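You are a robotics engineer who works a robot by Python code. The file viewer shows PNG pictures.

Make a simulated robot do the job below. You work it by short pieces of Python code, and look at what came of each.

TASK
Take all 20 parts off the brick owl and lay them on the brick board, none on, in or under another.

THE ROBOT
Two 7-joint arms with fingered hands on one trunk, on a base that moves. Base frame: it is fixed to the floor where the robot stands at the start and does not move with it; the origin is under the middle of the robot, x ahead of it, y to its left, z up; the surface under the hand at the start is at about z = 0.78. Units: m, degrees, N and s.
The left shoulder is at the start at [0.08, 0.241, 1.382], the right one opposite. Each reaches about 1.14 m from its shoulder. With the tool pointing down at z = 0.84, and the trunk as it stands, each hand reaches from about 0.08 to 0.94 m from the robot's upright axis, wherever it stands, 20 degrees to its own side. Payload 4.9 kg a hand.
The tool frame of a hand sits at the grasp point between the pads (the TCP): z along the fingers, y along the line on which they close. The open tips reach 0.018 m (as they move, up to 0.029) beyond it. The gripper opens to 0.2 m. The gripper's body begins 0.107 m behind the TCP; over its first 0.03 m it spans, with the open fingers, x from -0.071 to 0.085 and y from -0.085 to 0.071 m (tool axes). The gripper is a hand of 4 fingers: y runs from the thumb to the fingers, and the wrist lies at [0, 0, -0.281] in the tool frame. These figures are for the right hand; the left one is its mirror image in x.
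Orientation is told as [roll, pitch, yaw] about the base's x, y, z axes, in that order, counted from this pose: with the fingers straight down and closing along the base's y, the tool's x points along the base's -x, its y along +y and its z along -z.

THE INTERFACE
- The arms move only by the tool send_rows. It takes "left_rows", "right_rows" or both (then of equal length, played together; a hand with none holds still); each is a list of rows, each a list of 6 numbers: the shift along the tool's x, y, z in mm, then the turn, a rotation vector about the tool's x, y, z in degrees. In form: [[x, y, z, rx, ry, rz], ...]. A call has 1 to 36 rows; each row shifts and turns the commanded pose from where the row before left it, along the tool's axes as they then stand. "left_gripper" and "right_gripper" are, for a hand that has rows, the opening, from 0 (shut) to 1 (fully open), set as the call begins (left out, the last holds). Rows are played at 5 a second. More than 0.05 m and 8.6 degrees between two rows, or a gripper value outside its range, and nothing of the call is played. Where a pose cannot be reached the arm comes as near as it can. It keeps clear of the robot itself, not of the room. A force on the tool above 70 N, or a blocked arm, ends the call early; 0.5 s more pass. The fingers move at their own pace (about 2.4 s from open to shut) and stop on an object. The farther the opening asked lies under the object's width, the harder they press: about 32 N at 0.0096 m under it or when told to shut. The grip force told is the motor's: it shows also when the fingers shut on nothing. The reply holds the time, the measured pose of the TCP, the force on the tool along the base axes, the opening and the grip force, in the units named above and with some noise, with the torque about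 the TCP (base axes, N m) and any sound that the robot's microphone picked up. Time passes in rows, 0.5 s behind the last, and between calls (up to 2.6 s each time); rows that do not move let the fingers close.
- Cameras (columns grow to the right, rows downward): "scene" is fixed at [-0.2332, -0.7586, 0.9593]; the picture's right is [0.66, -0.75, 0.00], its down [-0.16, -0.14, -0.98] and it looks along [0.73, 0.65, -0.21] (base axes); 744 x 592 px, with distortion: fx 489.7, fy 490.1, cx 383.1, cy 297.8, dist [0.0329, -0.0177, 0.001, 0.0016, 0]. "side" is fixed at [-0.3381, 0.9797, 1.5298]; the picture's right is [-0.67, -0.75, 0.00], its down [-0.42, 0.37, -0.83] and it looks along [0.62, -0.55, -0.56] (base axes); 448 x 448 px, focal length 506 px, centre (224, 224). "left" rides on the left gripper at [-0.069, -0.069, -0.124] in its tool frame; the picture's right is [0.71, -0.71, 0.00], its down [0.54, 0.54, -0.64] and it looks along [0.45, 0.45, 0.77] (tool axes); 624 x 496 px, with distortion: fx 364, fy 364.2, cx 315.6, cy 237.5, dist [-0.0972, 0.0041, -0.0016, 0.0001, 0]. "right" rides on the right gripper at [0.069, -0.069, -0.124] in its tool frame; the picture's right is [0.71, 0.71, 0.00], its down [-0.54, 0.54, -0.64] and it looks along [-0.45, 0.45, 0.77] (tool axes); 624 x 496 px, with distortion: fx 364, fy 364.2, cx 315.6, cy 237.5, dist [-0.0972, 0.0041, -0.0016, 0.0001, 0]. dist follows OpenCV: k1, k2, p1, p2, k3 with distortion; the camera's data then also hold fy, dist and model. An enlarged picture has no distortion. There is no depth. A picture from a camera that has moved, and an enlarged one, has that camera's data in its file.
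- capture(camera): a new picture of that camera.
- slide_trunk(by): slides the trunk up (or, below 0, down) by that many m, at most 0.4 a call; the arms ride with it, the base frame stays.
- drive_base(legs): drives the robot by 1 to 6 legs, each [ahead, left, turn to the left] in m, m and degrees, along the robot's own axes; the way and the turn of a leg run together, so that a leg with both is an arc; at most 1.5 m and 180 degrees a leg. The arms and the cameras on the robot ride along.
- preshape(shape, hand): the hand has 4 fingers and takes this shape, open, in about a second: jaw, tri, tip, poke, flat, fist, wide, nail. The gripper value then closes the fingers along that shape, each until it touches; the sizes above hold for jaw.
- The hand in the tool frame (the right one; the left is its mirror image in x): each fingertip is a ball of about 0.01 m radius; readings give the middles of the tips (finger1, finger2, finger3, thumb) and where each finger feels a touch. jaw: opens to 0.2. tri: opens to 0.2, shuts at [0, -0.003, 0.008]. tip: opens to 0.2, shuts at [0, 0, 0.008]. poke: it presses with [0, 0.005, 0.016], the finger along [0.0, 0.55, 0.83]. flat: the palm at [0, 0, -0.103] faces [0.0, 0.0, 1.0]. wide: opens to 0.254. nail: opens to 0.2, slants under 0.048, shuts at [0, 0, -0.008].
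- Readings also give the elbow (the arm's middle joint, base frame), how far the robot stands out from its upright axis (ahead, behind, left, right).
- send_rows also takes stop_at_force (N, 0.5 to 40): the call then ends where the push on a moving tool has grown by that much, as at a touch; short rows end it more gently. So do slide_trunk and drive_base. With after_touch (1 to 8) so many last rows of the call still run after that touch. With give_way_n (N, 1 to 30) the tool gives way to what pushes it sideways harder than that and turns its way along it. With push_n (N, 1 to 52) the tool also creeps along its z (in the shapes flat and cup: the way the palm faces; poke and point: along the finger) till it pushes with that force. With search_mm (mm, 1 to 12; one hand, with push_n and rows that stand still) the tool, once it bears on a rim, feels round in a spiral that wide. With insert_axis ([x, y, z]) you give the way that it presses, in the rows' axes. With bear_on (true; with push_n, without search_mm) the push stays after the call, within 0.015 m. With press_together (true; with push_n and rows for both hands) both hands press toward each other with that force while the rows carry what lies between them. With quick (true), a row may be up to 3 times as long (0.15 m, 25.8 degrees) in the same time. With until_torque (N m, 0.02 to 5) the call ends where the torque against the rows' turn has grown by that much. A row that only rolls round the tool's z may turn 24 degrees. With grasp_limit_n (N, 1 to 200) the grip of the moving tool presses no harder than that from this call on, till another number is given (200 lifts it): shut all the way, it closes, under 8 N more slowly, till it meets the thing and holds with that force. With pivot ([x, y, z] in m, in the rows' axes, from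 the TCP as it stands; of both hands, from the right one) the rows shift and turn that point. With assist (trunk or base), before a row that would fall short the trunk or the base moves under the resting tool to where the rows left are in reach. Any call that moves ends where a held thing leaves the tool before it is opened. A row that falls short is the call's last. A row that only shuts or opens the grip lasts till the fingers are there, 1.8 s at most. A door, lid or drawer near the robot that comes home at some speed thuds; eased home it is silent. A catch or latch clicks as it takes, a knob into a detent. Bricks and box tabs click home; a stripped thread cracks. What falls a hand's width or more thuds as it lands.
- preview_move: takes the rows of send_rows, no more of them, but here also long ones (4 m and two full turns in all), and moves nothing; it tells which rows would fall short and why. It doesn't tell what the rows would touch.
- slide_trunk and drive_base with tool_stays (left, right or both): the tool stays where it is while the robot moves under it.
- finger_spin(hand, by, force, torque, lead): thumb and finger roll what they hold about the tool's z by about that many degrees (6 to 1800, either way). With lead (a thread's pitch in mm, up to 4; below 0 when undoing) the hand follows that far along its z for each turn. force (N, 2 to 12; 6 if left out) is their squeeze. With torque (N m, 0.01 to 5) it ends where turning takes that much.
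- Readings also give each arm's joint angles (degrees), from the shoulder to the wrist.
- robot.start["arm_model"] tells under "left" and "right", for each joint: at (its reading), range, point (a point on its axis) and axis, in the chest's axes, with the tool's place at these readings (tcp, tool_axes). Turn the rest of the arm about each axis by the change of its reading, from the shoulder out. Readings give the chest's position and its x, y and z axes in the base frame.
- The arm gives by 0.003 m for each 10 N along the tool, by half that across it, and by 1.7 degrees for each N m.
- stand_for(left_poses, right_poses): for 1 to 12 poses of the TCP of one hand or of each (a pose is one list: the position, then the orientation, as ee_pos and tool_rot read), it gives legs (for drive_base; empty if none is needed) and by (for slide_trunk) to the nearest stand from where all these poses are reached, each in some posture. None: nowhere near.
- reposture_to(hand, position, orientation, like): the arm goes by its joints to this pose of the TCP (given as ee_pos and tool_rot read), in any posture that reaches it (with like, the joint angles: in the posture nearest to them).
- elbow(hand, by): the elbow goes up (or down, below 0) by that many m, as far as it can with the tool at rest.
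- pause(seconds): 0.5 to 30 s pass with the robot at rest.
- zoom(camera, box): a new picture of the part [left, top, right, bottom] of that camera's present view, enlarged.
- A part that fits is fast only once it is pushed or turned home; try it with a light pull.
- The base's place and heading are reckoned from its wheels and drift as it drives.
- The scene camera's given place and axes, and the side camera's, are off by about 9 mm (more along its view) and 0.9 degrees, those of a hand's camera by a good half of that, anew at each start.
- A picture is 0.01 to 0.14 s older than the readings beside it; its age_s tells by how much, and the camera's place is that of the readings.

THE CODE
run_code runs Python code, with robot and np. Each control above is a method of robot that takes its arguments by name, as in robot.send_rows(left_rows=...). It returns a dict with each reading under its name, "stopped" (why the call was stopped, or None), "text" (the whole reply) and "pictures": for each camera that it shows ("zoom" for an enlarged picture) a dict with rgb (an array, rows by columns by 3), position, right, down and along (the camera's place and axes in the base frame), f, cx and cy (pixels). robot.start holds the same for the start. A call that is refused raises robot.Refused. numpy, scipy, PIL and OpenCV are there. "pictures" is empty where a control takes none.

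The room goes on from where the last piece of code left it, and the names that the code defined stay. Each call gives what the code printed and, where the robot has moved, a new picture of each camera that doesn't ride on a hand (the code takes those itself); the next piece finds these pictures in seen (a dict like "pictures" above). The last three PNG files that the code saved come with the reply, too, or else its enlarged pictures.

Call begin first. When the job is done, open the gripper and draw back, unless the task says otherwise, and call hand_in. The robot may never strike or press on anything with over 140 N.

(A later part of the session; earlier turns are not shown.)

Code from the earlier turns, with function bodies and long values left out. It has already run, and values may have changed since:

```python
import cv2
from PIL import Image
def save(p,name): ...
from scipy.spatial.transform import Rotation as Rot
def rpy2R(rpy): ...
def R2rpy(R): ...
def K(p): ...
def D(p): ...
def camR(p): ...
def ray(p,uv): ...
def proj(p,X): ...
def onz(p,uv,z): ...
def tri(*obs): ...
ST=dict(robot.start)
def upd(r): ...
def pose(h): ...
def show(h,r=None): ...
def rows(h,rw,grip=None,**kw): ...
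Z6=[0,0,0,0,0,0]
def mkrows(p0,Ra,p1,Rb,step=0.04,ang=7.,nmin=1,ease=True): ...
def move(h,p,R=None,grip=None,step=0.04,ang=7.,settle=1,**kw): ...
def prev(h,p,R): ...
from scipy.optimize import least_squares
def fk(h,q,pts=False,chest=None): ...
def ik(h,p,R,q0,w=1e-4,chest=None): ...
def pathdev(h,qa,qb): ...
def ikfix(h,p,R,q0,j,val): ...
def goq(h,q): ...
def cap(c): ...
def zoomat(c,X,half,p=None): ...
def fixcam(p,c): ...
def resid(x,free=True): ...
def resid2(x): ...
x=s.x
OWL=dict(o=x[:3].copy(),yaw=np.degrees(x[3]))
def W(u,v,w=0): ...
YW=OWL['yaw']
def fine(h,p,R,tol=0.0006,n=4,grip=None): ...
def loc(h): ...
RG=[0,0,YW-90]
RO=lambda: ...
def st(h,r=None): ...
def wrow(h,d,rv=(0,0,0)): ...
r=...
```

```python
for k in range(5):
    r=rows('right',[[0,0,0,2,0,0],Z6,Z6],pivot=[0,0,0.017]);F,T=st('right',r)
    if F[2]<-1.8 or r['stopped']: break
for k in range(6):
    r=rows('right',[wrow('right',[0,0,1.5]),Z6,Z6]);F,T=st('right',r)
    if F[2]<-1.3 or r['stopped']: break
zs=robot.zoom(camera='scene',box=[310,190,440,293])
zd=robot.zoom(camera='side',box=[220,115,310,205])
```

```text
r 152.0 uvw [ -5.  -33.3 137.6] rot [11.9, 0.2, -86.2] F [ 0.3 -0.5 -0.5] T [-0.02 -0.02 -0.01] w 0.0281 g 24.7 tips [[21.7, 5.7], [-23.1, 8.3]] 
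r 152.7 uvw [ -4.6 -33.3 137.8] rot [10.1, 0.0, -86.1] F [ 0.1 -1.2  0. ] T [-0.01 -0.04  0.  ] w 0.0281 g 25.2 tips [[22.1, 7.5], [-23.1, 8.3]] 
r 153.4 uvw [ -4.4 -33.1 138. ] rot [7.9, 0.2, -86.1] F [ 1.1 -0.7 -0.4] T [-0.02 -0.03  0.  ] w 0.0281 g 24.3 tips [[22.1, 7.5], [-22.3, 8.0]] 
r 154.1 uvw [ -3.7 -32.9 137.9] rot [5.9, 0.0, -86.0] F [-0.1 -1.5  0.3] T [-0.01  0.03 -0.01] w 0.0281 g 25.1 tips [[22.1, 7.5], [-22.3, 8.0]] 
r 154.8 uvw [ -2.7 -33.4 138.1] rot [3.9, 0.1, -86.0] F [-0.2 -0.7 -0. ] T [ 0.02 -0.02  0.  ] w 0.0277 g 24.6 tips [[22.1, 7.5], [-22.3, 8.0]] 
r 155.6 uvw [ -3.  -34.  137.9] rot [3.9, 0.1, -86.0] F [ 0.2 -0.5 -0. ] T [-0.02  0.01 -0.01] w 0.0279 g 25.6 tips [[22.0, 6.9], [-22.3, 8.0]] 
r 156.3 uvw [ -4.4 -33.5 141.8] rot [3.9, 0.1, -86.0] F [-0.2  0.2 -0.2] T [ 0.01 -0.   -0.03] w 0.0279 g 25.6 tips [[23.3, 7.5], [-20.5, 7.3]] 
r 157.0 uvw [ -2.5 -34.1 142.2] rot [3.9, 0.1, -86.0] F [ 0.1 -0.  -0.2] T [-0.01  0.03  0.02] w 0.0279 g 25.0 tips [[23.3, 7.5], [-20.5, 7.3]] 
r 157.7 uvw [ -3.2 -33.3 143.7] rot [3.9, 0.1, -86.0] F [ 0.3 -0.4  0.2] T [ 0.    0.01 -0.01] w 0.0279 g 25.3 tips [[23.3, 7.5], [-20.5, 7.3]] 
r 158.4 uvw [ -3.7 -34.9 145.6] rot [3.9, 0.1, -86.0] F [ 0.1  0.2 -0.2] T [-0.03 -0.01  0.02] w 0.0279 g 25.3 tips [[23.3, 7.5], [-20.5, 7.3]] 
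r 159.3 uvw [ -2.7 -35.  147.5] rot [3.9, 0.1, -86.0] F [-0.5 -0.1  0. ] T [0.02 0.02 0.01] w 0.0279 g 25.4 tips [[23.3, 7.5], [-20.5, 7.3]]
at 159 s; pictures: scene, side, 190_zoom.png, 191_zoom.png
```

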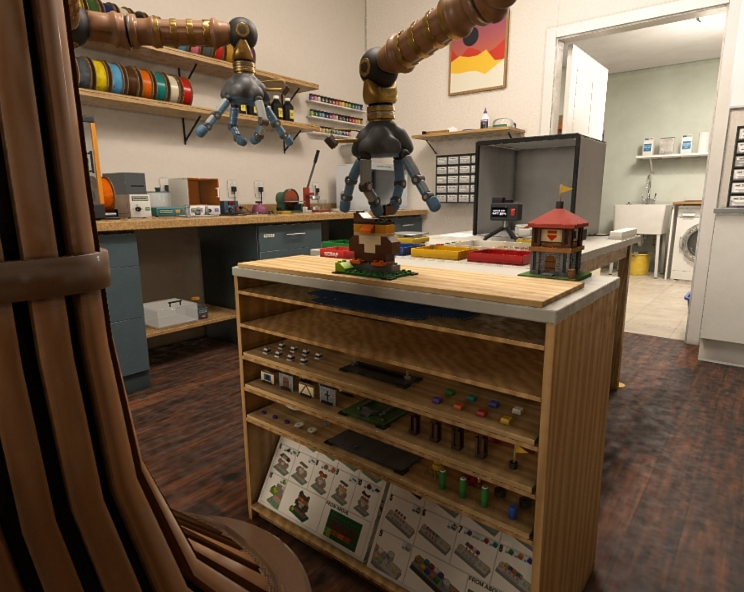

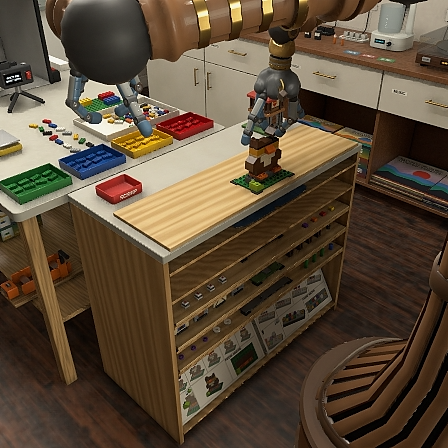

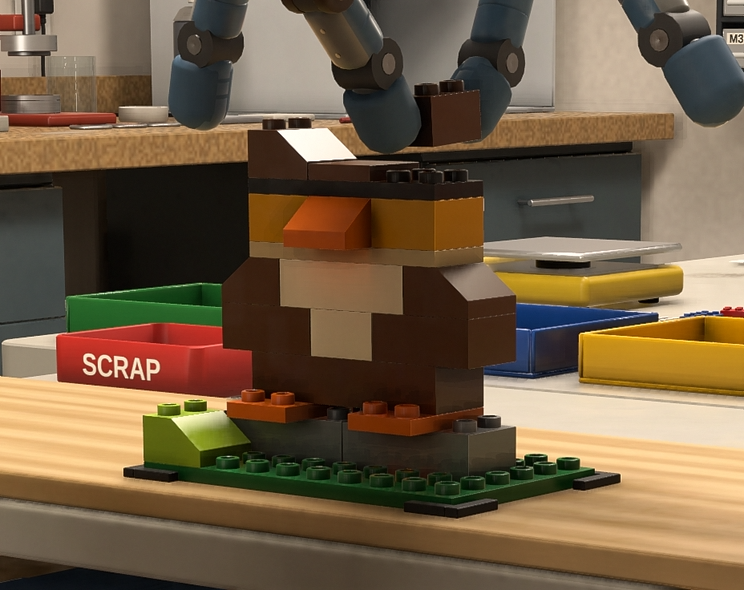

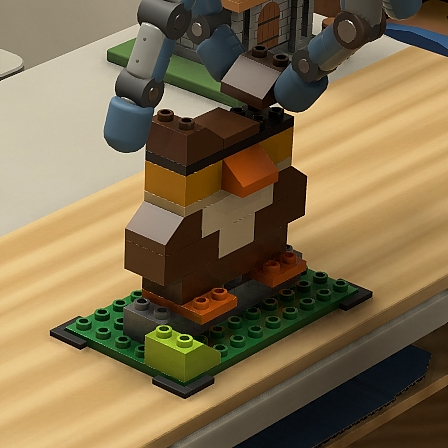

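```python
def resid3(x): return np.r_[resid2(x),(x[2]-0.8035)/5e-4]
x=least_squares(resid3,x,x_scale=0.001).x; CAL={'right':x[6:12].copy()}; print(x[:12])
def cal(p,c='right'): return fixcam(p,CAL[c]) if c in CAL else p
def topview(ps,u0=-120,u1=300,v0=-500,v1=500,w=-6.4,s=1.2):
    "rectified map: up=+u, left=+v"
    us=np.arange(u1,u0,-1/s);vs=np.arange(v1,v0,-1/s);UU,VV=np.meshgrid(us,vs,indexing='ij')
    X=OWL['o']+RO().inv().apply(np.c_[UU.ravel(),VV.ravel(),np.full(UU.size,w)]/1000)
    outs=[]
    for p in ps:
        Xc=(X-p['position'])@camR(p).T; xy=Xc[:,:2]/np.maximum(Xc[:,2:],1e-3); r2=(xy**2).sum(1); d=D(p)
        xy=xy*(1+d[0]*r2+d[1]*r2**2)[:,None]; uv=xy*[p['f'],p.get('fy',p['f'])]+[p['cx'],p['cy']]; uv[r2>2]=-9
        im=cv2.remap(p['rgb'],uv[:,0].reshape(UU.shape).astype('f'),uv[:,1].reshape(UU.shape).astype('f'),cv2.INTER_LINEAR).copy()
        for u in range(int(np.ceil(u0/50))*50,u1,50):
            y=int((u1-u)*s);cv2.line(im,(0,y),(12,y),(0,255,255),1);cv2.putText(im,str(u),(14,y+4),0,0.35,(0,255,255),1)
            for v in range(int(np.ceil(v0/50))*50,v1,50): cv2.circle(im,(int((v1-v)*s),y),1,(0,0,255),-1)
        for v in range(int(np.ceil(v0/100))*100,v1,100): cv2.putText(im,str(v),(int((v1-v)*s)-10,10),0,0.35,(0,255,255),1)
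        outs.append(im)
    return np.vstack(outs)
move('right',W(0,-36,200),RG,step=0.02)
move('right',W(-20,-120,330),[0,0,YW-90],settle=3); A=cal(cap('right'))
move('right',W(-20,60,330),[0,0,YW],settle=3); Bp=cal(cap('right'))
Image.fromarray(topview([A,Bp])).save('map.png'); st('right')
```

```text
[ 0.5971 -0.0023  0.8035  0.0666  0.016   1.0006  0.0065  0.0003  0.001  -0.0056  0.001   0.006 ]
r 166.5 uvw [-19.   61.1 329.1] rot [-0.2, 0.0, 3.9] F [ 0.2 -0.2  0.4] T [ 0.01  0.05 -0.01] w 0.0275 g 24.5 tips [[23.9, 7.8], [-20.5, 7.3]]
at 167 s; pictures: scene, side, map.png
```

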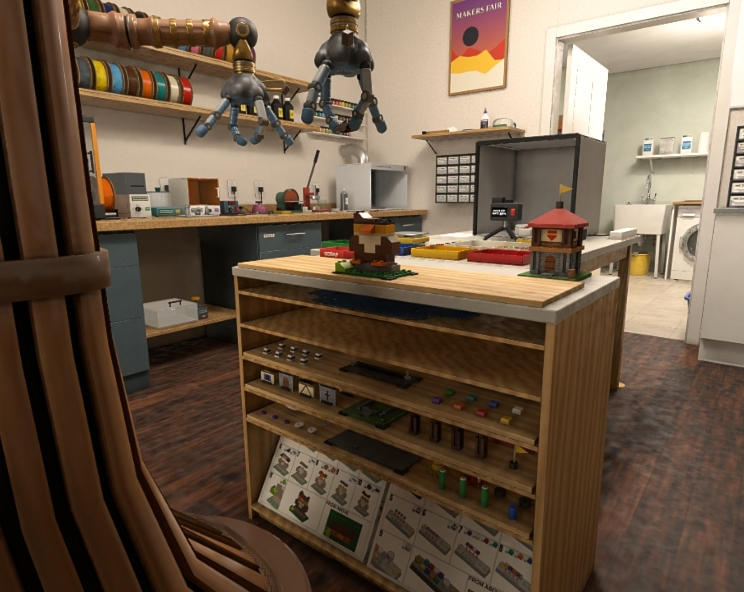

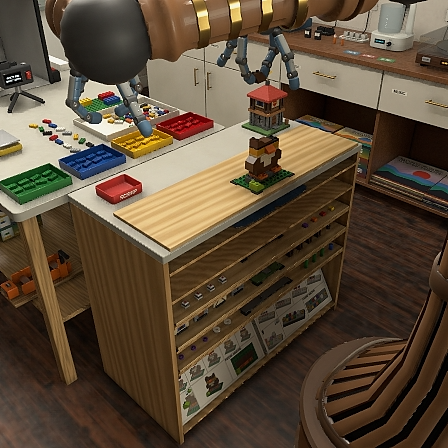

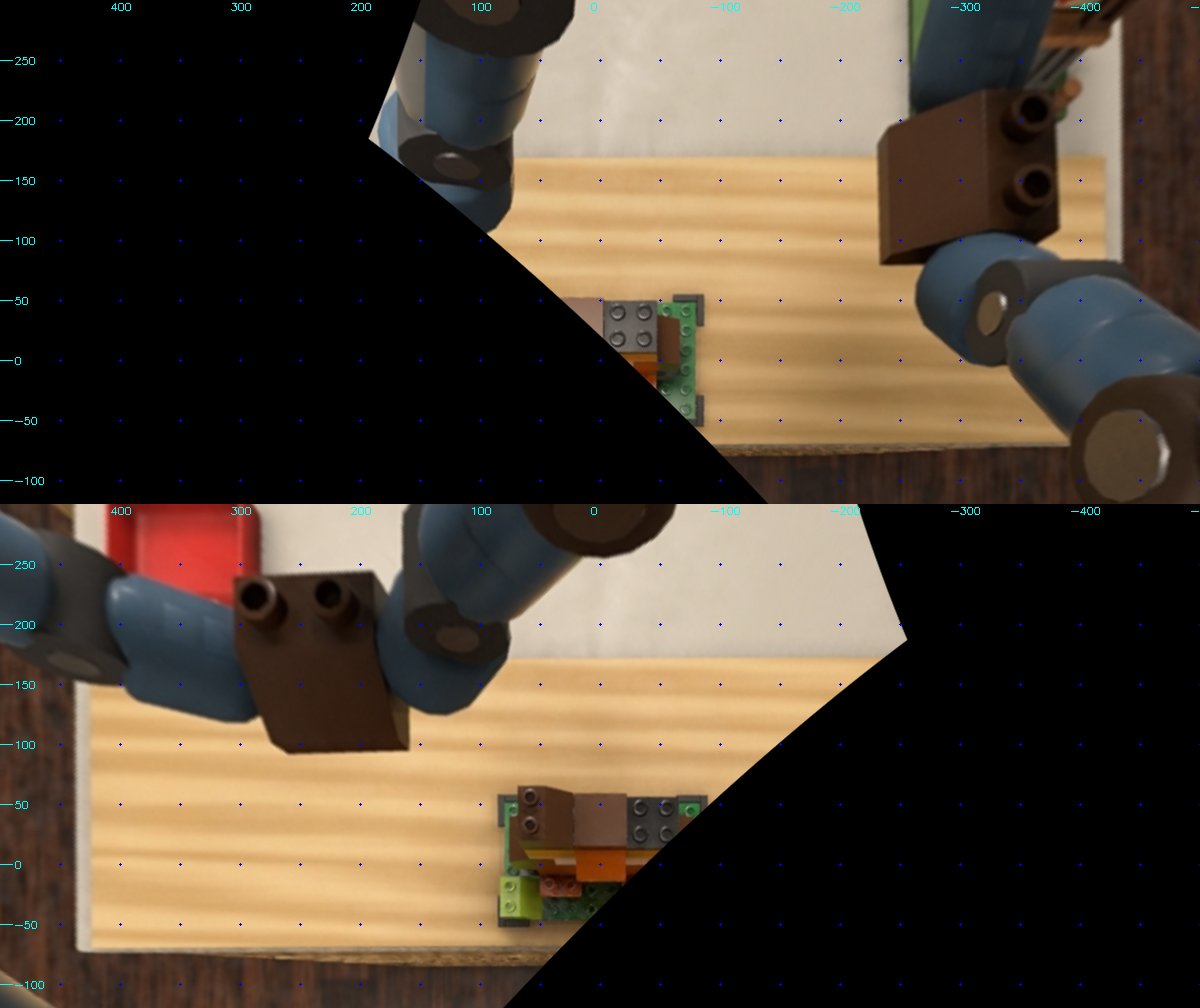

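```python
def rect(u,v,a,L,Wd,ov=0,ou=0):
    "centre(u,v), turn a deg; L along tool x (v at a=0), Wd along the pinch"
    c,s_=np.cos(np.radians(a)),np.sin(np.radians(a)); eu=np.array([c,s_]);ev=np.array([-s_,c]);C=np.array([u,v])+ev*ov+eu*ou
    return np.array([C+eu*i*Wd/2+ev*j*L/2 for i,j in((1,1),(1,-1),(-1,-1),(-1,1))])
def sep(A,B):
    best=-1e9
    for P in(A,B):
        for k in(0,1):
            e=P[k+1]-P[k];n=np.array([-e[1],e[0]])/np.hypot(*e);a=A@n;b=B@n
            best=max(best,a.min()-b.max(),b.min()-a.max())
    return best
FIX=[rect(0,0,0,172,108),rect(255,-325,0,190,170),rect(260,348,0,150,110)]
KEEP=[rect(-15,0,0,440,130)]
def handenv(u,v,a,Wd=32): return [rect(u,v,a,30,Wd+66),rect(u,v,a,62,30,ov=131),rect(u,v,a,62,30,ov=-131)]
def okspot(u,v,a,L,Wd,placed,gap=18,m=6,keep=True):
    P=rect(u,v,a,L,Wd)
    if P[:,0].min()<-52 or P[:,0].max()>152 or np.abs(P[:,1]).max()>398: return False
    if keep and any(sep(P,k)<0 for k in KEEP): return False
    if any(sep(P,q)<gap for q in placed+FIX): return False
    return not any(sep(e,q)<m for e in handenv(u,v,a,Wd) for q in placed+FIX)
PARTS=[('earR',32,32,'right'),('earL',32,32,'left'),('tile',32,32,'right'),('black',96,32,'right'),('ochreR',32,32,'right'),('ochreL',32,32,'left'),('beak',32,32,'left'),('tanplate',96,32,'left'),('slopeR',32,32,'right'),('slopeL',32,32,'left'),('tan24',64,32,'right'),('b23R',48,32,'right'),('b23L',48,32,'left'),('tan22',32,32,'left'),('b26',96,32,'left'),('footR',48,48,'right'),('footL',48,48,'left'),('lime',32,32,'left'),('greyR',64,32,'right'),('greyL',64,32,'left')]
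import time
t0=time.time();best=None
for trial in range(200):
    rg=np.random.default_rng(trial);placed=[];plan={}
    for i,(n,L,Wd,h) in enumerate(PARTS):
        sg=-1 if h=='right' else 1
        cand=[(u,sg*v,a) for u in range(-35,137,10) for v in range(-60,385,10) for a in(0,-20,20,-40,40)]
        sc=np.array([-abs(v)-0.3*u+abs(a)*1.0 for u,v,a in cand])+rg.normal(0,12,len(cand))
        for j in np.argsort(sc):
            u,v,a=cand[j]
            if okspot(u,v,a,L,Wd,placed,keep=i<18): plan[n]=(u,v,a);placed.append(rect(u,v,a,L,Wd));break
        else: break
    if best is None or len(plan)>len(best[0]): best=(plan,placed)
    if len(plan)==20 or time.time()-t0>40: break
print(trial,len(best[0]),best[0])
im=np.full((420,1000,3),255,np.uint8)
px=lambda P:np.c_[500-P[:,1],320-P[:,0]].astype(np.int32)
cv2.polylines(im,[px(rect(50,0,0,840,240))]+[px(f) for f in FIX],True,(0,0,0))
for n,P in zip(best[0],best[1]): cv2.polylines(im,[px(P)],True,(200,0,0));cv2.putText(im,n,tuple(map(int,px(P).mean(0)-[18,0])),0,0.35,(0,0,200))
Image.fromarray(im).save('plan.png')
```

```text
3 16 {'earR': (115, -360, 0), 'earL': (115, 380, 0), 'tile': (35, -380, 0), 'black': (-25, -340, 0), 'ochreR': (115, -310, 0), 'ochreL': (35, 380, 0), 'beak': (125, 330, 0), 'tanplate': (-25, 340, 0), 'slopeR': (75, -260, 0), 'slopeL': (75, 290, 0), 'tan24': (75, -190, 0), 'b23R': (135, -120, 0), 'b23L': (75, 220, 0), 'tan22': (-25, 250, 40), 'b26': (135, 130, 0), 'footR': (115, -30, -40)}
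at 167 s; pictures: plan.png
```

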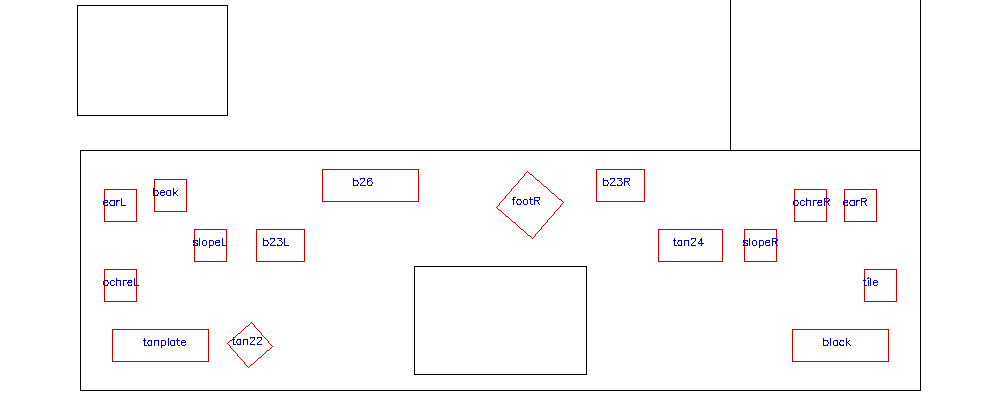

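```python
def sepv(A,B):
    "A (n,5), B (m,5): u,v,a(rad),halfU,halfV -> (n,m)"
    d=B[None,:,:2]-A[:,None,:2]; th=B[None,:,2]-A[:,None,2]; c=np.abs(np.cos(th));s_=np.abs(np.sin(th))
    ca,sa=np.cos(A[:,2])[:,None],np.sin(A[:,2])[:,None];cb,sb=np.cos(B[:,2])[None],np.sin(B[:,2])[None]
    au,av,bu,bv=A[:,3,None],A[:,4,None],B[None,:,3],B[None,:,4]
    return np.maximum.reduce([np.abs(d[...,0]*ca+d[...,1]*sa)-au-bu*c-bv*s_,np.abs(-d[...,0]*sa+d[...,1]*ca)-av-bu*s_-bv*c,
        np.abs(d[...,0]*cb+d[...,1]*sb)-bu-au*c-av*s_,np.abs(-d[...,0]*sb+d[...,1]*cb)-bv-au*s_-av*c])
FX=np.array([[0,0,0,54,86],[255,-325,0,85,95],[260,348,0,55,75]],float);KP=np.array([[-15,0,0,60,210]],float)
def cost(X,PARTS,nfix=0,det=False):
    n=len(X);L=np.array([p[1] for p in PARTS])/2;Wd=np.array([p[2] for p in PARTS])/2;a=np.radians(X[:,2])
    P=np.c_[X[:,:2],a,Wd,L];ev=np.c_[-np.sin(a),np.cos(a)];o=np.ones(n)
    En=np.vstack([np.c_[X[:,:2],a,Wd+33,15*o],np.c_[X[:,:2]+131*ev,a,15*o,31*o],np.c_[X[:,:2]-131*ev,a,15*o,31*o]])
    low=np.tril(np.ones((n,n)),-1);low[:nfix]=0;act=(np.arange(n)>=nfix)*1.
    c1=(np.maximum(0,20-sepv(P,P))*low).sum()+(np.maximum(0,18-sepv(P,FX)).sum(1)*act).sum()
    S_=sepv(En,np.vstack([P,FX]))
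    c2=(np.maximum(0,6-S_[:,:n])*np.tile(low,(3,1))).sum()+(np.maximum(0,6-S_[:,n:]).sum(1)*np.tile(act,3)).sum()
    eu=Wd*np.abs(np.cos(a))+L*np.abs(np.sin(a));e2=Wd*np.abs(np.sin(a))+L*np.abs(np.cos(a))
    c3=((np.maximum(0,-52-X[:,0]+eu)+np.maximum(0,X[:,0]+eu-152)+np.maximum(0,np.abs(X[:,1])+e2-398))*act).sum()
    c4=(np.maximum(0,-sepv(P,KP))[:,0]*act)[:18].sum()
    sg=np.array([-1 if p[3]=='right' else 1 for p in PARTS]);c5=(np.maximum(0,-120-sg*X[:,1])*act).sum()+(np.maximum(0,np.abs(X[:,2])-90)*act).sum()
    if det: return c1,c2,c3,c4,c5
    return c1+c2+2*c3+c4+c5+0.01*np.abs(X[:,2]).sum()
def anneal(X,PARTS,nfix=0,N=40000,T0=15,seed=0):
    rg=np.random.default_rng(seed);X=X.copy();c=cost(X,PARTS,nfix)
    for it in range(N):
        T=T0*(0.05/T0)**(it/N);i=rg.integers(nfix,len(X));Y=X.copy();q=rg.random()
        if q<0.2: Y[i]=[rg.uniform(-36,136),rg.uniform(-100,382)*(-1 if PARTS[i][3]=='right' else 1),rg.choice([0,0,-20,20,-40,40,-65,65,90,-90])]
        elif q<0.3: j=rg.integers(nfix,len(X));Y[[i,j]]=Y[[j,i]]
        else: Y[i]+=rg.normal(0,1,3)*rg.choice([2,6,15])
        cy=cost(Y,PARTS,nfix)
        if cy<c or rg.random()<np.exp((c-cy)/T): X,c=Y,cy
    return X,c
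t0=time.time()
X0=np.array([best[0].get(p[0],(100,0,0)) for p in PARTS],float)
X,c=anneal(X0,PARTS,N=70000);print(time.time()-t0,c,cost(X,PARTS,det=True))
def drawplan(X):
    im=np.full((420,1000,3),255,np.uint8)
    cv2.polylines(im,[px(rect(50,0,0,840,240))]+[px(f) for f in FIX],True,(0,0,0))
    for i,(p,x_) in enumerate(zip(PARTS,X)):
        P=rect(*x_,p[1],p[2]);cv2.polylines(im,[px(P)],True,(200,0,0));cv2.putText(im,f'{i+1} {p[0]}',tuple(map(int,px(P).mean(0)-[18,0])),0,0.35,(0,0,200))
    Image.fromarray(im).save('plan.png')
drawplan(X);print({p[0]:tuple(x_.round().astype(int).tolist()) for p,x_ in zip(PARTS,X)})
```

```text
111.05513596534729 6.760520283541129 (np.float64(0.0), np.float64(0.0), np.float64(0.0), np.float64(0.0), np.float64(0.0))
{'earR': (32, -330, 16), 'earL': (66, 191, 15), 'tile': (102, -304, 1), 'black': (-31, -273, 6), 'ochreR': (-13, -379, -77), 'ochreL': (0, 372, 46), 'beak': (73, 124, 12), 'tanplate': (125, 39, 7), 'slopeR': (24, -253, -70), 'slopeL': (128, 281, 2), 'tan24': (111, -170, 89), 'b23R': (112, -79, -50), 'b23L': (128, 358, 5), 'tan22': (-34, 321, 5), 'b26': (58, 316, -21), 'footR': (102, -371, -1), 'footL': (-12, 238, 81), 'lime': (131, 181, 90), 'greyR': (-6, -153, 45), 'greyL': (-12, 145, -39)}
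at 167 s; pictures: plan.png
```

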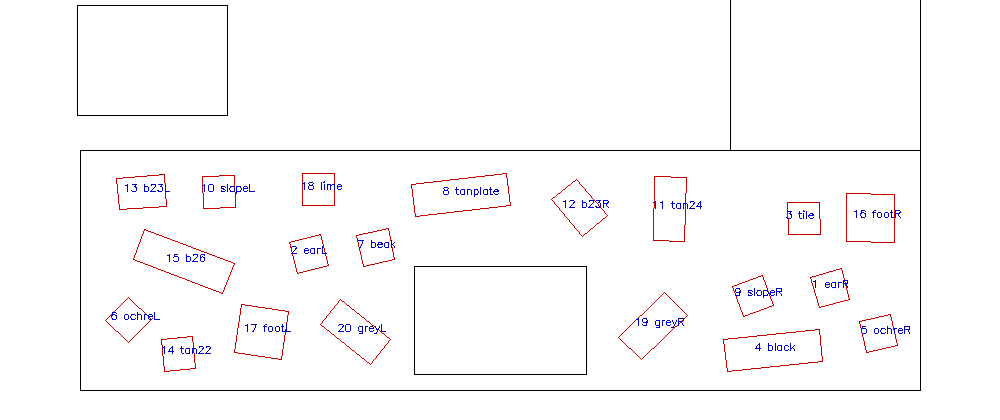

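```python
PLAN={p[0]:tuple(x_.round().tolist()) for p,x_ in zip(PARTS,X)}
def RA(a): return rpy2R([0,0,YW-90+a])
def goover(h,u,v,a,w=200,grip=None):
    R=RA(a); t=prev(h,W(u,v,w),R).split('\n')[0]
    if 'every row' not in t: print(t)
    move(h,W(u,v,w),R,grip=grip,settle=0)
u,v,a=PLAN['earR']
goover('right',u,v,a)
move('right',W(u,v,35),RA(a),step=0.03,settle=2);st('right')
r=rows('right',[[0,0,2.5,0,0,0]]*12,stop_at_force=2);st('right',r);print(r['right_fingertips'],r.get('right_touch'))
z=zoomat('right',W(u,v,5),150)
zs=zoomat('scene',W(u,v,30),90)
```

```text
r 172.3 uvw [  31.9 -327.5   34.4] rot [0.0, 0.2, -70.4] F [-0.2 -0.4 -0.6] T [0.01 0.01 0.  ] w 0.0269 g 24.6 tips [[23.2, 8.0], [-20.5, 7.3]] 
r 175.2 uvw [  33.4 -328.6   12.3] rot [0.0, 0.2, -70.4] F [-0.5  0.1 -0.7] T [-0.01 -0.01 -0.01] w 0.0272 g 25.2 tips [[23.2, 8.0], [-20.5, 7.3]] 
[[0.1158, 0.0005, 0.0066], [-0.0007, 0.0232, 0.008], [-0.1287, 0.0001, 0.0009], [0.0001, -0.0205, 0.0073]] [None, [0.0001, 0.0169, 0.0074], None, [-0.0003, -0.0149, 0.0075]]
at 175 s; pictures: scene, side, 204_zoom.png, 206_zoom.png
```

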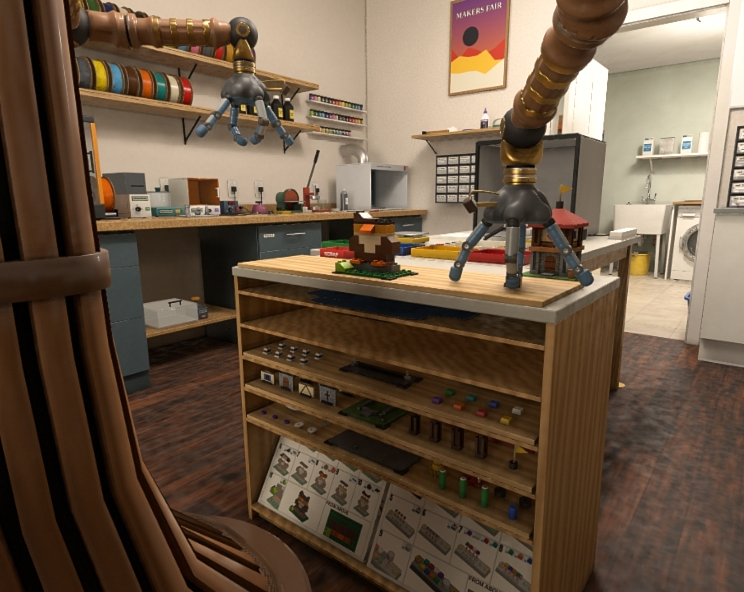

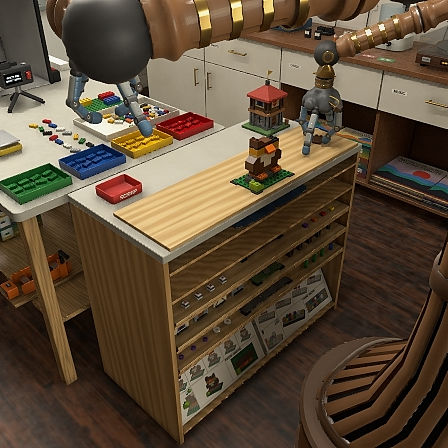

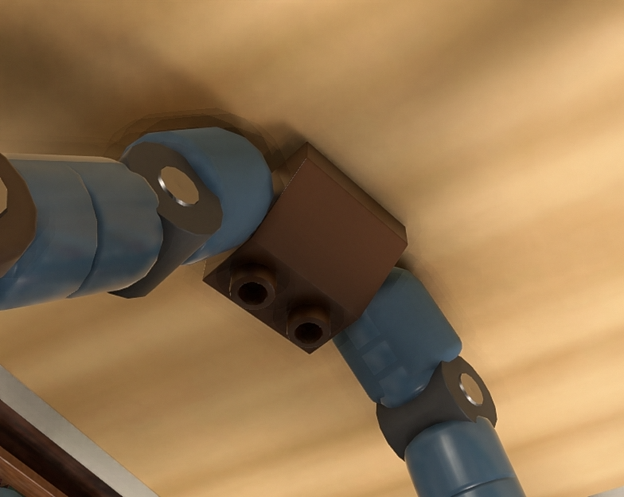

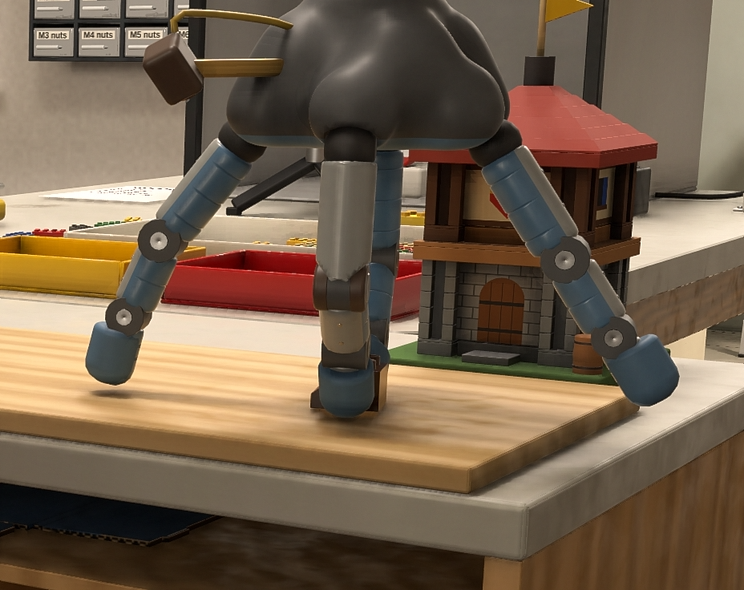

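```python
print(r['stopped'],[k for k in r if 'stop' in k])
def st(h,r=None):
    r=r or ST
    F=np.array(r.get(h+'_mean force',r[h+'_contact_force']));T=np.array(r[h+'_wrist_torque'])
    ft=np.array(r[h+'_fingertips'])[[1,3]]*1000
    extra=[l[:110] for l in r['text'].split('\n') if 'stopped' in l or 'heard' in l or not l.split(':')[0] in r]
    print(h[0],r['time_s'],'uvw',loc(h),'rot',r[h+'_tool_rot'],'F',RO().apply(F).round(1),'T',RO().apply(T).round(2),'w',r[h+'_grip_width'],'g',r[h+'_grasp_force'],'tips',ft[:,1:].round(1).tolist(),extra or '')
    return RO().apply(F),RO().apply(T)
r=rows('right',[Z6]*2,grip=0.22);st('right',r)
r=rows('right',[[0,0,-5,0,0,0]]*2+[[0,0,-15,0,0,0]]*3);st('right',r)
z=zoomat('right',W(u,v,5),150)
zs=zoomat('scene',W(u,v,30),90)
```

```text
stopped in row 12 (right hand): the force on the tool changed by as much as was asked; the commanded pose now lies on the row's line, as far along as the tool got ['stopped', 'stopped in row 12 (right hand)']
r 176.8 uvw [  32.3 -329.1   12.3] rot [0.0, 0.2, -70.4] F [-0.1 -0.3  0.6] T [-0.01  0.01  0.02] w 0.0425 g 0.1 tips [[32.5, 8.9], [-31.5, 8.0]] 
r 178.3 uvw [  32.8 -328.5   66.5] rot [0.1, 0.1, -70.4] F [0.2 0.2 0.3] T [-0.01  0.   -0.03] w 0.0432 g 0.1 tips [[32.5, 8.9], [-32.2, 7.6]]
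at 178 s; pictures: scene, side, 211_zoom.png, 213_zoom.png
```

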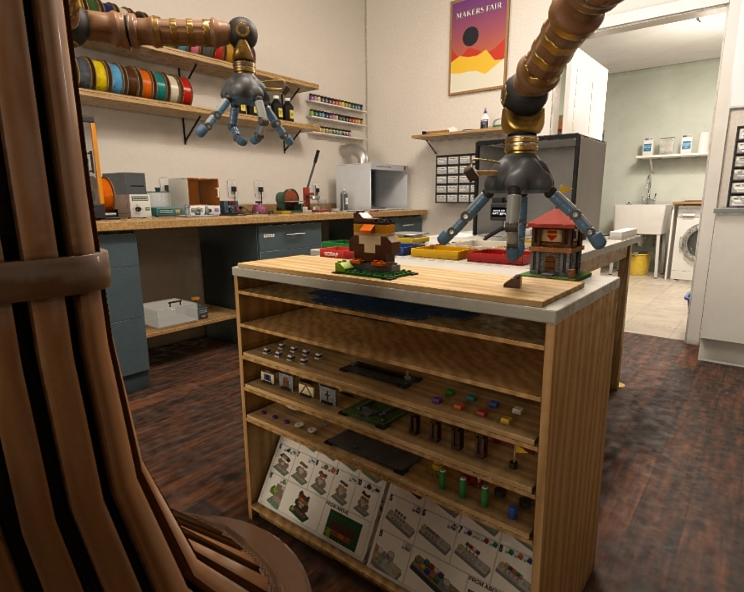

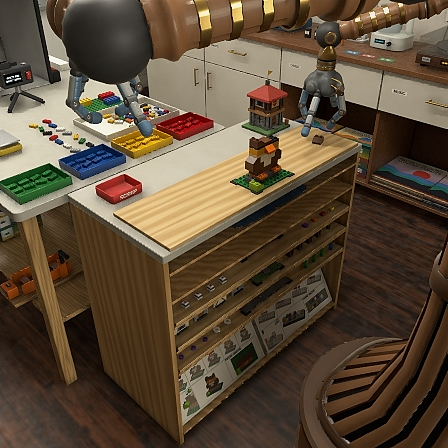

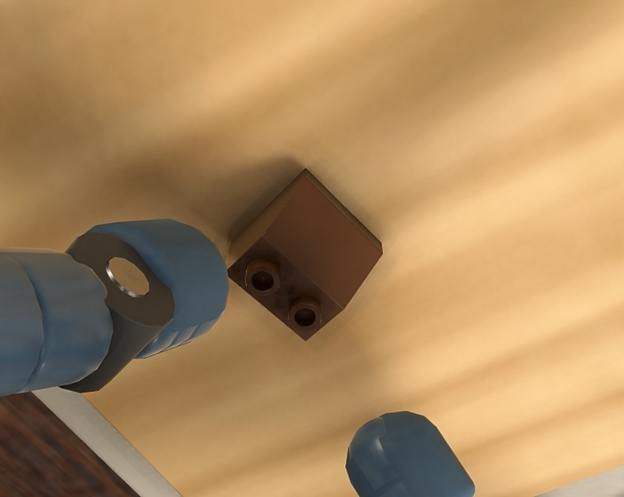

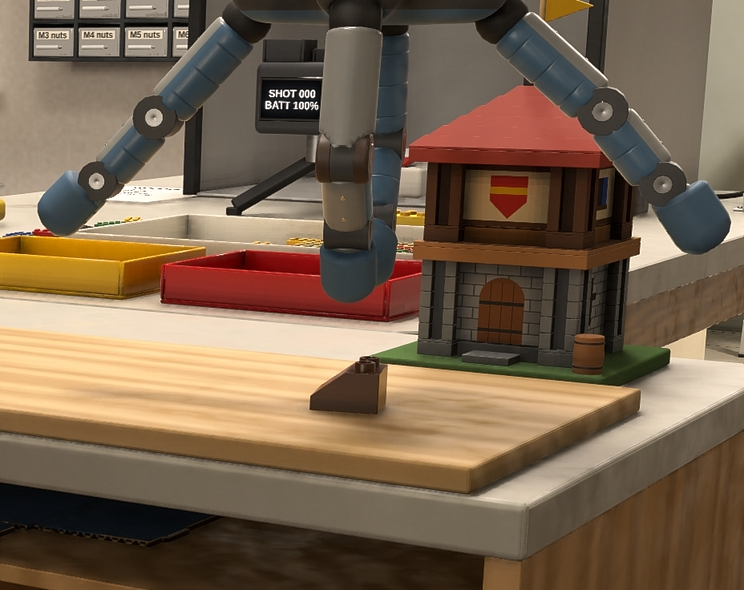

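```python
OWL['o']=W(-1.0,1.3,0)
DONE={'earR':PLAN['earR']}
def park(h):
    sg=-1 if h=='right' else 1
    l=loc(h)
    if l[2]<190: move(h,W(l[0],l[1],200),None,settle=0)
    move(h,W(-40,sg*390,260),RA(0),settle=0)
def approach(h,u,v,wc,a=0,open_=0.25,top=175,R=None):
    "wc: height of the contact; TCP is 8 mm over it"
    R=RA(a) if R is None else R
    p=W(u,v,wc)-R[:,2]*0.008
    move(h,W(u,v,max(top,wc+45)),R,grip=open_,settle=0)
    move(h,p+[0,0,0.025],R,step=0.03,settle=2)
    fine(h,p+[0,0,0.025],R,tol=0.001,n=2)
    r=move(h,p,R,step=0.006,stop_at_force=5,settle=2)
    if r['stopped']: st(h,r); return False
    fine(h,p,R,tol=0.0009,n=3); st(h); return True
def close(h,f=25,pre=0.175):
    rows(h,[Z6],grip=pre)
    r=rows(h,[Z6]*3,grip=0.0,grasp_limit_n=8);st(h,r)
    r=rows(h,[Z6]*3,grip=0.0,grasp_limit_n=f);st(h,r);print('   touch',r.get(h+'_touch'))
def look(box=None):
    robot.zoom(camera='scene',box=box or [310,190,440,293]);robot.zoom(camera='side',box=[220,115,310,205])
park('right')
upd(robot.preshape(shape='tip',hand='left'))
move('left',W(-40,390,260),RA(0),grip=0.25);print(ST['left_joint angles'])
if approach('left',0,37,125.5): close('left')
look(); z=zoomat('left',W(0,36,120),130)
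```

```text
[76.9, 81.5, -99.0, 123.5, 77.8, -87.2, 51.8]
l 196.5 uvw [ -0.6  37.7 132.2] rot [-0.1, -0.2, -86.2] F [-0.2  0.2 -0.2] T [-0.01  0.01  0.02] w 0.0498 g 0.1 tips [[33.7, 8.1], [-34.5, 8.3]] 
l 198.7 uvw [ -0.3  37.8 132.4] rot [0.0, -0.2, -86.2] F [ 0.9 -0.2  0.2] T [-0.   -0.04  0.02] w 0.0351 g 7.9 tips [[22.8, 6.3], [-23.0, 6.4]] 
l 199.5 uvw [ -0.5  37.8 132.1] rot [-0.1, -0.2, -86.2] F [ 0.9  0.1 -0.1] T [-0.04  0.02 -0.01] w 0.0342 g 25.3 tips [[22.8, 6.3], [-22.0, 5.9]] 
   touch [None, [0.0001, 0.0157, 0.0054], None, [0.0, -0.0169, 0.0062]]
at 200 s; pictures: scene, side, 229_zoom.png, 230_zoom.png, 232_zoom.png
```

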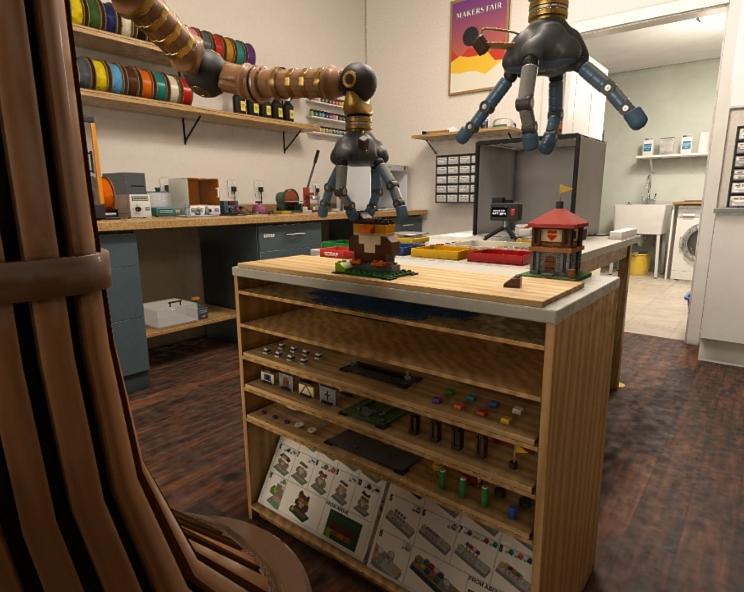

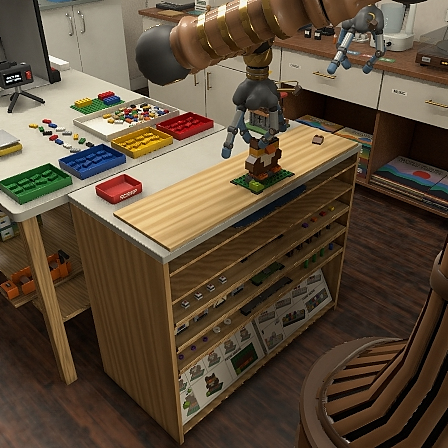

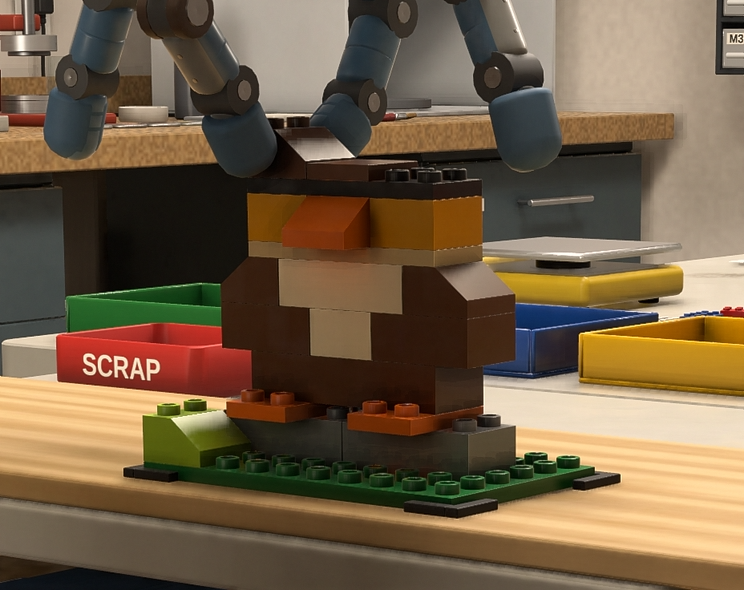

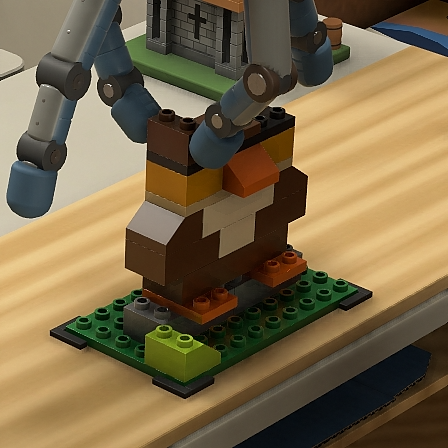

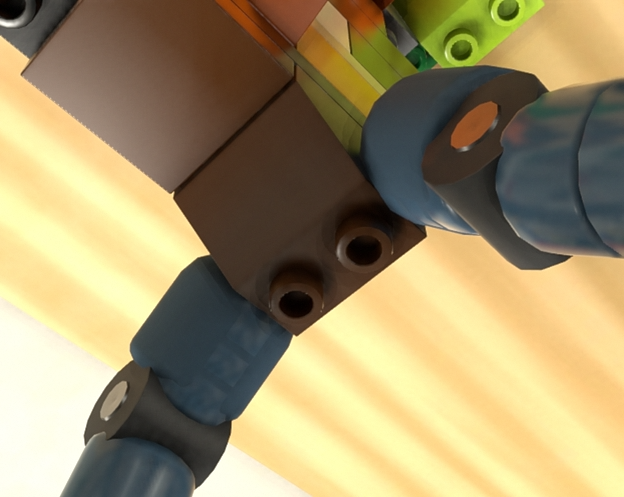

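```python
def wr(r,h):
    return RO().apply(np.array(r.get(h+'_mean force',r[h+'_contact_force']))),RO().apply(np.array(r[h+'_wrist_torque']))
def toolpt(h,uvw):
    p,R=pose(h); return list(map(float,R.T@(W(*uvw)-p)))
def peel(h,edge,Fz=7,axis=(0,-1,0),maxdeg=14,Tmax=0.55,dH=0.12,stepdeg=1.0,verbose=True):
    "edge: uvw of the hinge; axis: owl-frame turn; (0,-1,0) tips the top toward the robot"
    ax=np.array(axis,float); lean=np.cross(ax,[0,0,1.])
    r=rows(h,[Z6,Z6]);F,T=wr(r,h)
    for k in range(6):
        if F[2]>Fz-1.2: break
        r=rows(h,[wrow(h,[np.clip(F[0]*0.12,-.6,.6),np.clip(F[1]*0.12,-.6,.6),-np.clip((Fz-F[2])*0.35,0,2.5)]),Z6,Z6]);F,T=wr(r,h)
    st(h,r); deg=0
    while deg<maxdeg:
        M=max(0,-T@ax); Ft=lean*M/dH; Ft[2]=Fz
        d=np.clip((F-Ft)*[0.15,0.12,0.25],-0.9,0.9)
        r=rows(h,[wrow(h,d,ax*stepdeg),Z6,Z6],pivot=toolpt(h,edge));deg+=stepdeg
        F,T=st(h,r) if verbose or 'heard' in r['text'] else wr(r,h)
        if 'pop' in r['text']: return deg
        if r['stopped'] or -T@ax>Tmax: break
    st(h,r); print('NO POP',deg); return -deg
def liftoff(h,deg,axis=(0,-1,0),n=12,back=0.5):
    ax=np.array(axis,float); left=deg*back; free=0
    for k in range(n):
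        a=min(left,1.0) if k>=1 else 0; left-=a
        r=rows(h,[wrow(h,[0,0,1.5],-ax*a),Z6,Z6],pivot=[0,0,0.015]);F,T=wr(r,h)
        if 'heard' in r['text']: st(h,r)
        if F[2]<-1.15 or r['stopped']: st(h,r);print('CAUGHT'); return False
    st(h,r); return True
deg=peel('left',(-16,36,115.2))
if deg>0: ok=liftoff('left',deg)
look()
```

```text
l 201.4 uvw [  0.4  37.6 131.8] rot [-0.1, -0.3, -86.2] F [ 0.3 -0.7  6.4] T [0.04 0.03 0.02] w 0.0339 g 24.6 tips [[22.8, 6.3], [-22.0, 5.9]] 
l 202.1 uvw [  0.   37.6 131.7] rot [0.9, 0.0, -86.2] F [ 1.3 -0.   6.4] T [-0.01  0.1  -0.02] w 0.0343 g 24.7 tips [[22.8, 6.3], [-22.0, 5.9]] 
l 202.9 uvw [ -0.1  37.3 132. ] rot [1.6, -0.1, -86.1] F [-0.1  1.2  4.3] T [ 0.02  0.13 -0.04] w 0.0343 g 25.4 tips [[22.8, 6.3], [-22.0, 5.9]] 
l 203.6 uvw [ -0.9  37.5 132.9] rot [2.4, 0.1, -86.2] F [-0.4  0.6  6.4] T [ 0.03  0.13 -0.02] w 0.0343 g 24.9 tips [[22.8, 6.3], [-21.1, 6.0]] 
l 204.4 uvw [ -1.3  37.6 132.8] rot [3.5, -0.1, -86.2] F [-0.7  1.   6. ] T [-0.03  0.19  0.  ] w 0.0343 g 25.1 tips [[22.8, 6.3], [-21.5, 5.1]] 
l 205.1 uvw [ -1.3  37.8 131.3] rot [4.5, 0.1, -86.3] F [-0.8  0.7  6.4] T [ 0.01  0.25 -0.04] w 0.0345 g 24.8 tips [[22.8, 6.3], [-21.5, 5.1]] 
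l 205.8 uvw [ -1.6  38.  131.2] rot [5.4, -0.2, -86.3] F [-0.3  0.4  6.4] T [-0.    0.25  0.03] w 0.0344 g 25.0 tips [[22.8, 6.3], [-21.5, 5.1]] 
l 206.5 uvw [ -1.8  37.9 131.3] rot [6.5, 0.1, -86.2] F [-1.2  0.2  5.1] T [0.02 0.27 0.01] w 0.0343 g 25.2 tips [[22.7, 7.2], [-21.5, 5.1]] 
l 207.2 uvw [ -1.7  38.5 131. ] rot [7.5, -0.1, -86.3] F [-0.5  0.5  6.2] T [-0.01  0.24 -0.01] w 0.0343 g 25.0 tips [[22.7, 7.2], [-21.5, 5.1]] ['heard: pop']
l 210.1 uvw [  0.6  37.9 135.8] rot [4.6, 0.2, -86.4] F [-0.5 -0.5 -1.9] T [-0.01  0.16  0.03] w 0.0334 g 25.3 tips [[22.0, 4.8], [-23.0, 6.4]] 
CAUGHT
at 210 s; pictures: scene, side, 249_zoom.png, 250_zoom.png
```

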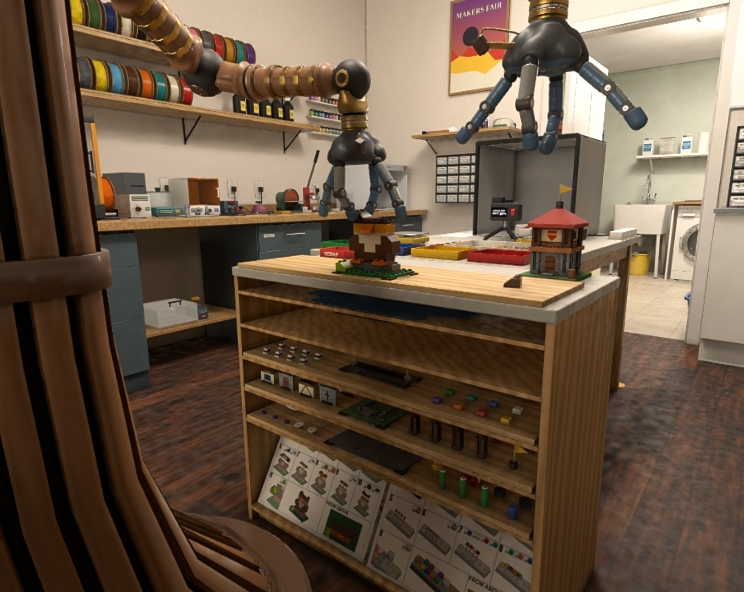

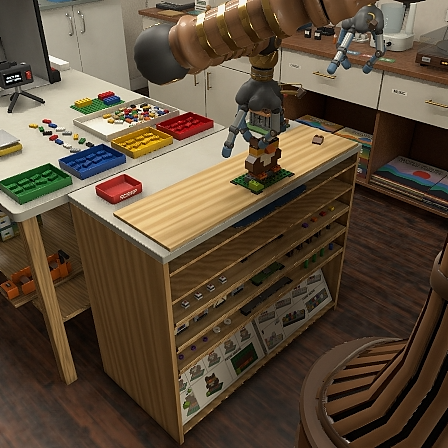

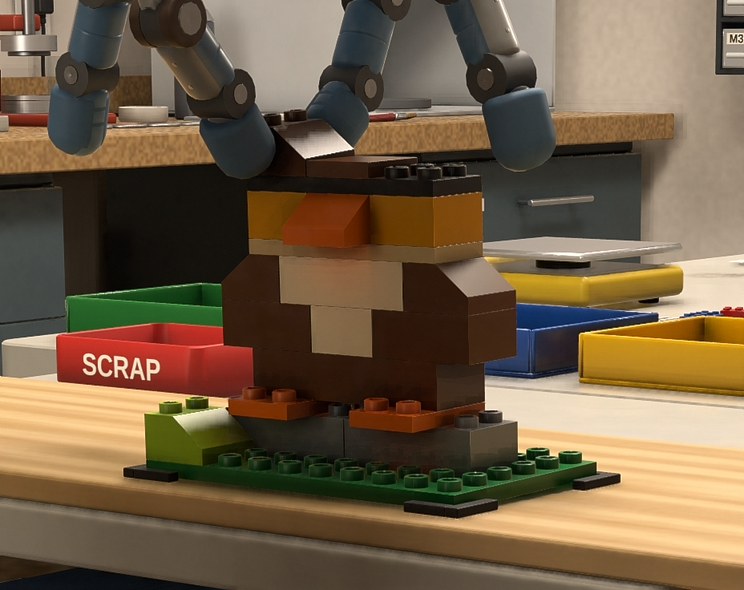

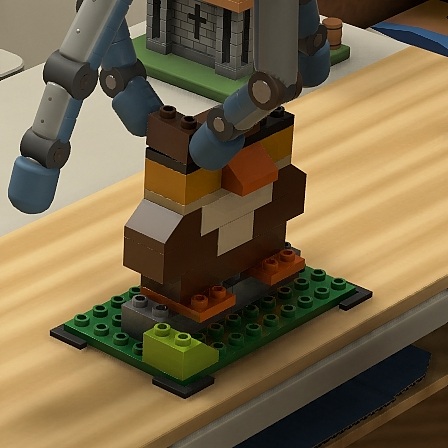

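```python
def tiltmore(h,edge,n,Fz=5,axis=(0,-1,0),dH=0.15,stepdeg=1.0):
    ax=np.array(axis,float); lean=np.cross(ax,[0,0,1.])
    r=rows(h,[Z6,Z6]);F,T=wr(r,h)
    for k in range(n):
        M=max(0,-T@ax); Ft=lean*M/dH; Ft[2]=Fz
        d=np.clip((F-Ft)*[0.15,0.12,0.25],-1.2,1.2)
        r=rows(h,[wrow(h,d,ax*stepdeg),Z6,Z6],pivot=toolpt(h,edge));F,T=st(h,r)
        if r['stopped']: break
for k in range(3):
    r=rows('left',[wrow('left',[-0.4,0,-1.3]),Z6,Z6]);F,T=st('left',r)
    if F[2]>3: break
tiltmore('left',(-16,36,115.2),9)
look()
```

```text
l 210.8 uvw [ -0.7  38.6 134.3] rot [4.8, 0.3, -86.3] F [-0.5 -0.8 -0.1] T [0.03 0.1  0.01] w 0.0335 g 24.7 tips [[22.0, 4.8], [-23.0, 6.4]] 
l 211.5 uvw [ -1.2  38.3 134. ] rot [4.9, 0.3, -86.2] F [ 1.2 -1.4  3.3] T [-0.    0.09  0.02] w 0.0336 g 25.1 tips [[22.0, 4.8], [-23.0, 6.4]] 
l 212.7 uvw [ -0.9  38.3 133.9] rot [5.5, 0.1, -86.1] F [ 0.5 -1.8  3. ] T [0.02 0.13 0.  ] w 0.0339 g 24.5 tips [[22.0, 4.8], [-23.4, 6.0]] 
l 213.4 uvw [ -2.4  38.1 134.2] rot [6.6, -0.1, -86.2] F [ 0.2 -0.6  2.4] T [-0.02  0.24 -0.01] w 0.034 g 25.1 tips [[22.0, 4.8], [-23.4, 6.0]] 
l 214.1 uvw [ -1.5  39.1 134.4] rot [7.5, 0.0, -86.1] F [ 0.  -0.1  3.6] T [-0.    0.25  0.01] w 0.034 g 24.8 tips [[21.6, 6.2], [-21.6, 5.6]] 
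l 214.8 uvw [ -1.5  38.8 134.2] rot [8.6, -0.1, -86.0] F [-0.   1.6  4.3] T [ 0.03  0.21 -0.03] w 0.0339 g 24.9 tips [[21.6, 6.2], [-21.6, 5.6]] 
l 215.5 uvw [ -1.9  38.9 134.2] rot [9.6, 0.1, -86.1] F [0.4 0.4 4.3] T [-0.03  0.2  -0.03] w 0.0339 g 24.5 tips [[21.6, 6.2], [-21.6, 5.6]] 
l 216.2 uvw [ -1.5  39.  134.4] rot [10.7, 0.1, -86.0] F [ 1.2 -0.3  4.6] T [-0.01  0.11  0.  ] w 0.0339 g 24.3 tips [[21.6, 6.2], [-21.6, 5.6]] 
l 217.1 uvw [ -1.8  39.  134.8] rot [11.7, 0.0, -85.9] F [ 0.4 -0.   4.8] T [-0.    0.11  0.  ] w 0.0339 g 24.4 tips [[21.6, 6.2], [-21.6, 5.6]] 
l 217.8 uvw [ -1.7  38.2 135. ] rot [12.7, 0.1, -86.0] F [0.3 0.6 4.4] T [-0.    0.09  0.  ] w 0.0339 g 25.5 tips [[21.6, 6.2], [-21.6, 5.6]] 
l 218.5 uvw [ -2.1  38.2 135. ] rot [14.0, 0.0, -85.9] F [-0.   0.   7.5] T [-0.    0.11 -0.02] w 0.0339 g 25.1 tips [[21.6, 6.2], [-21.6, 5.6]]
at 219 s; pictures: scene, side, 264_zoom.png, 265_zoom.png
```

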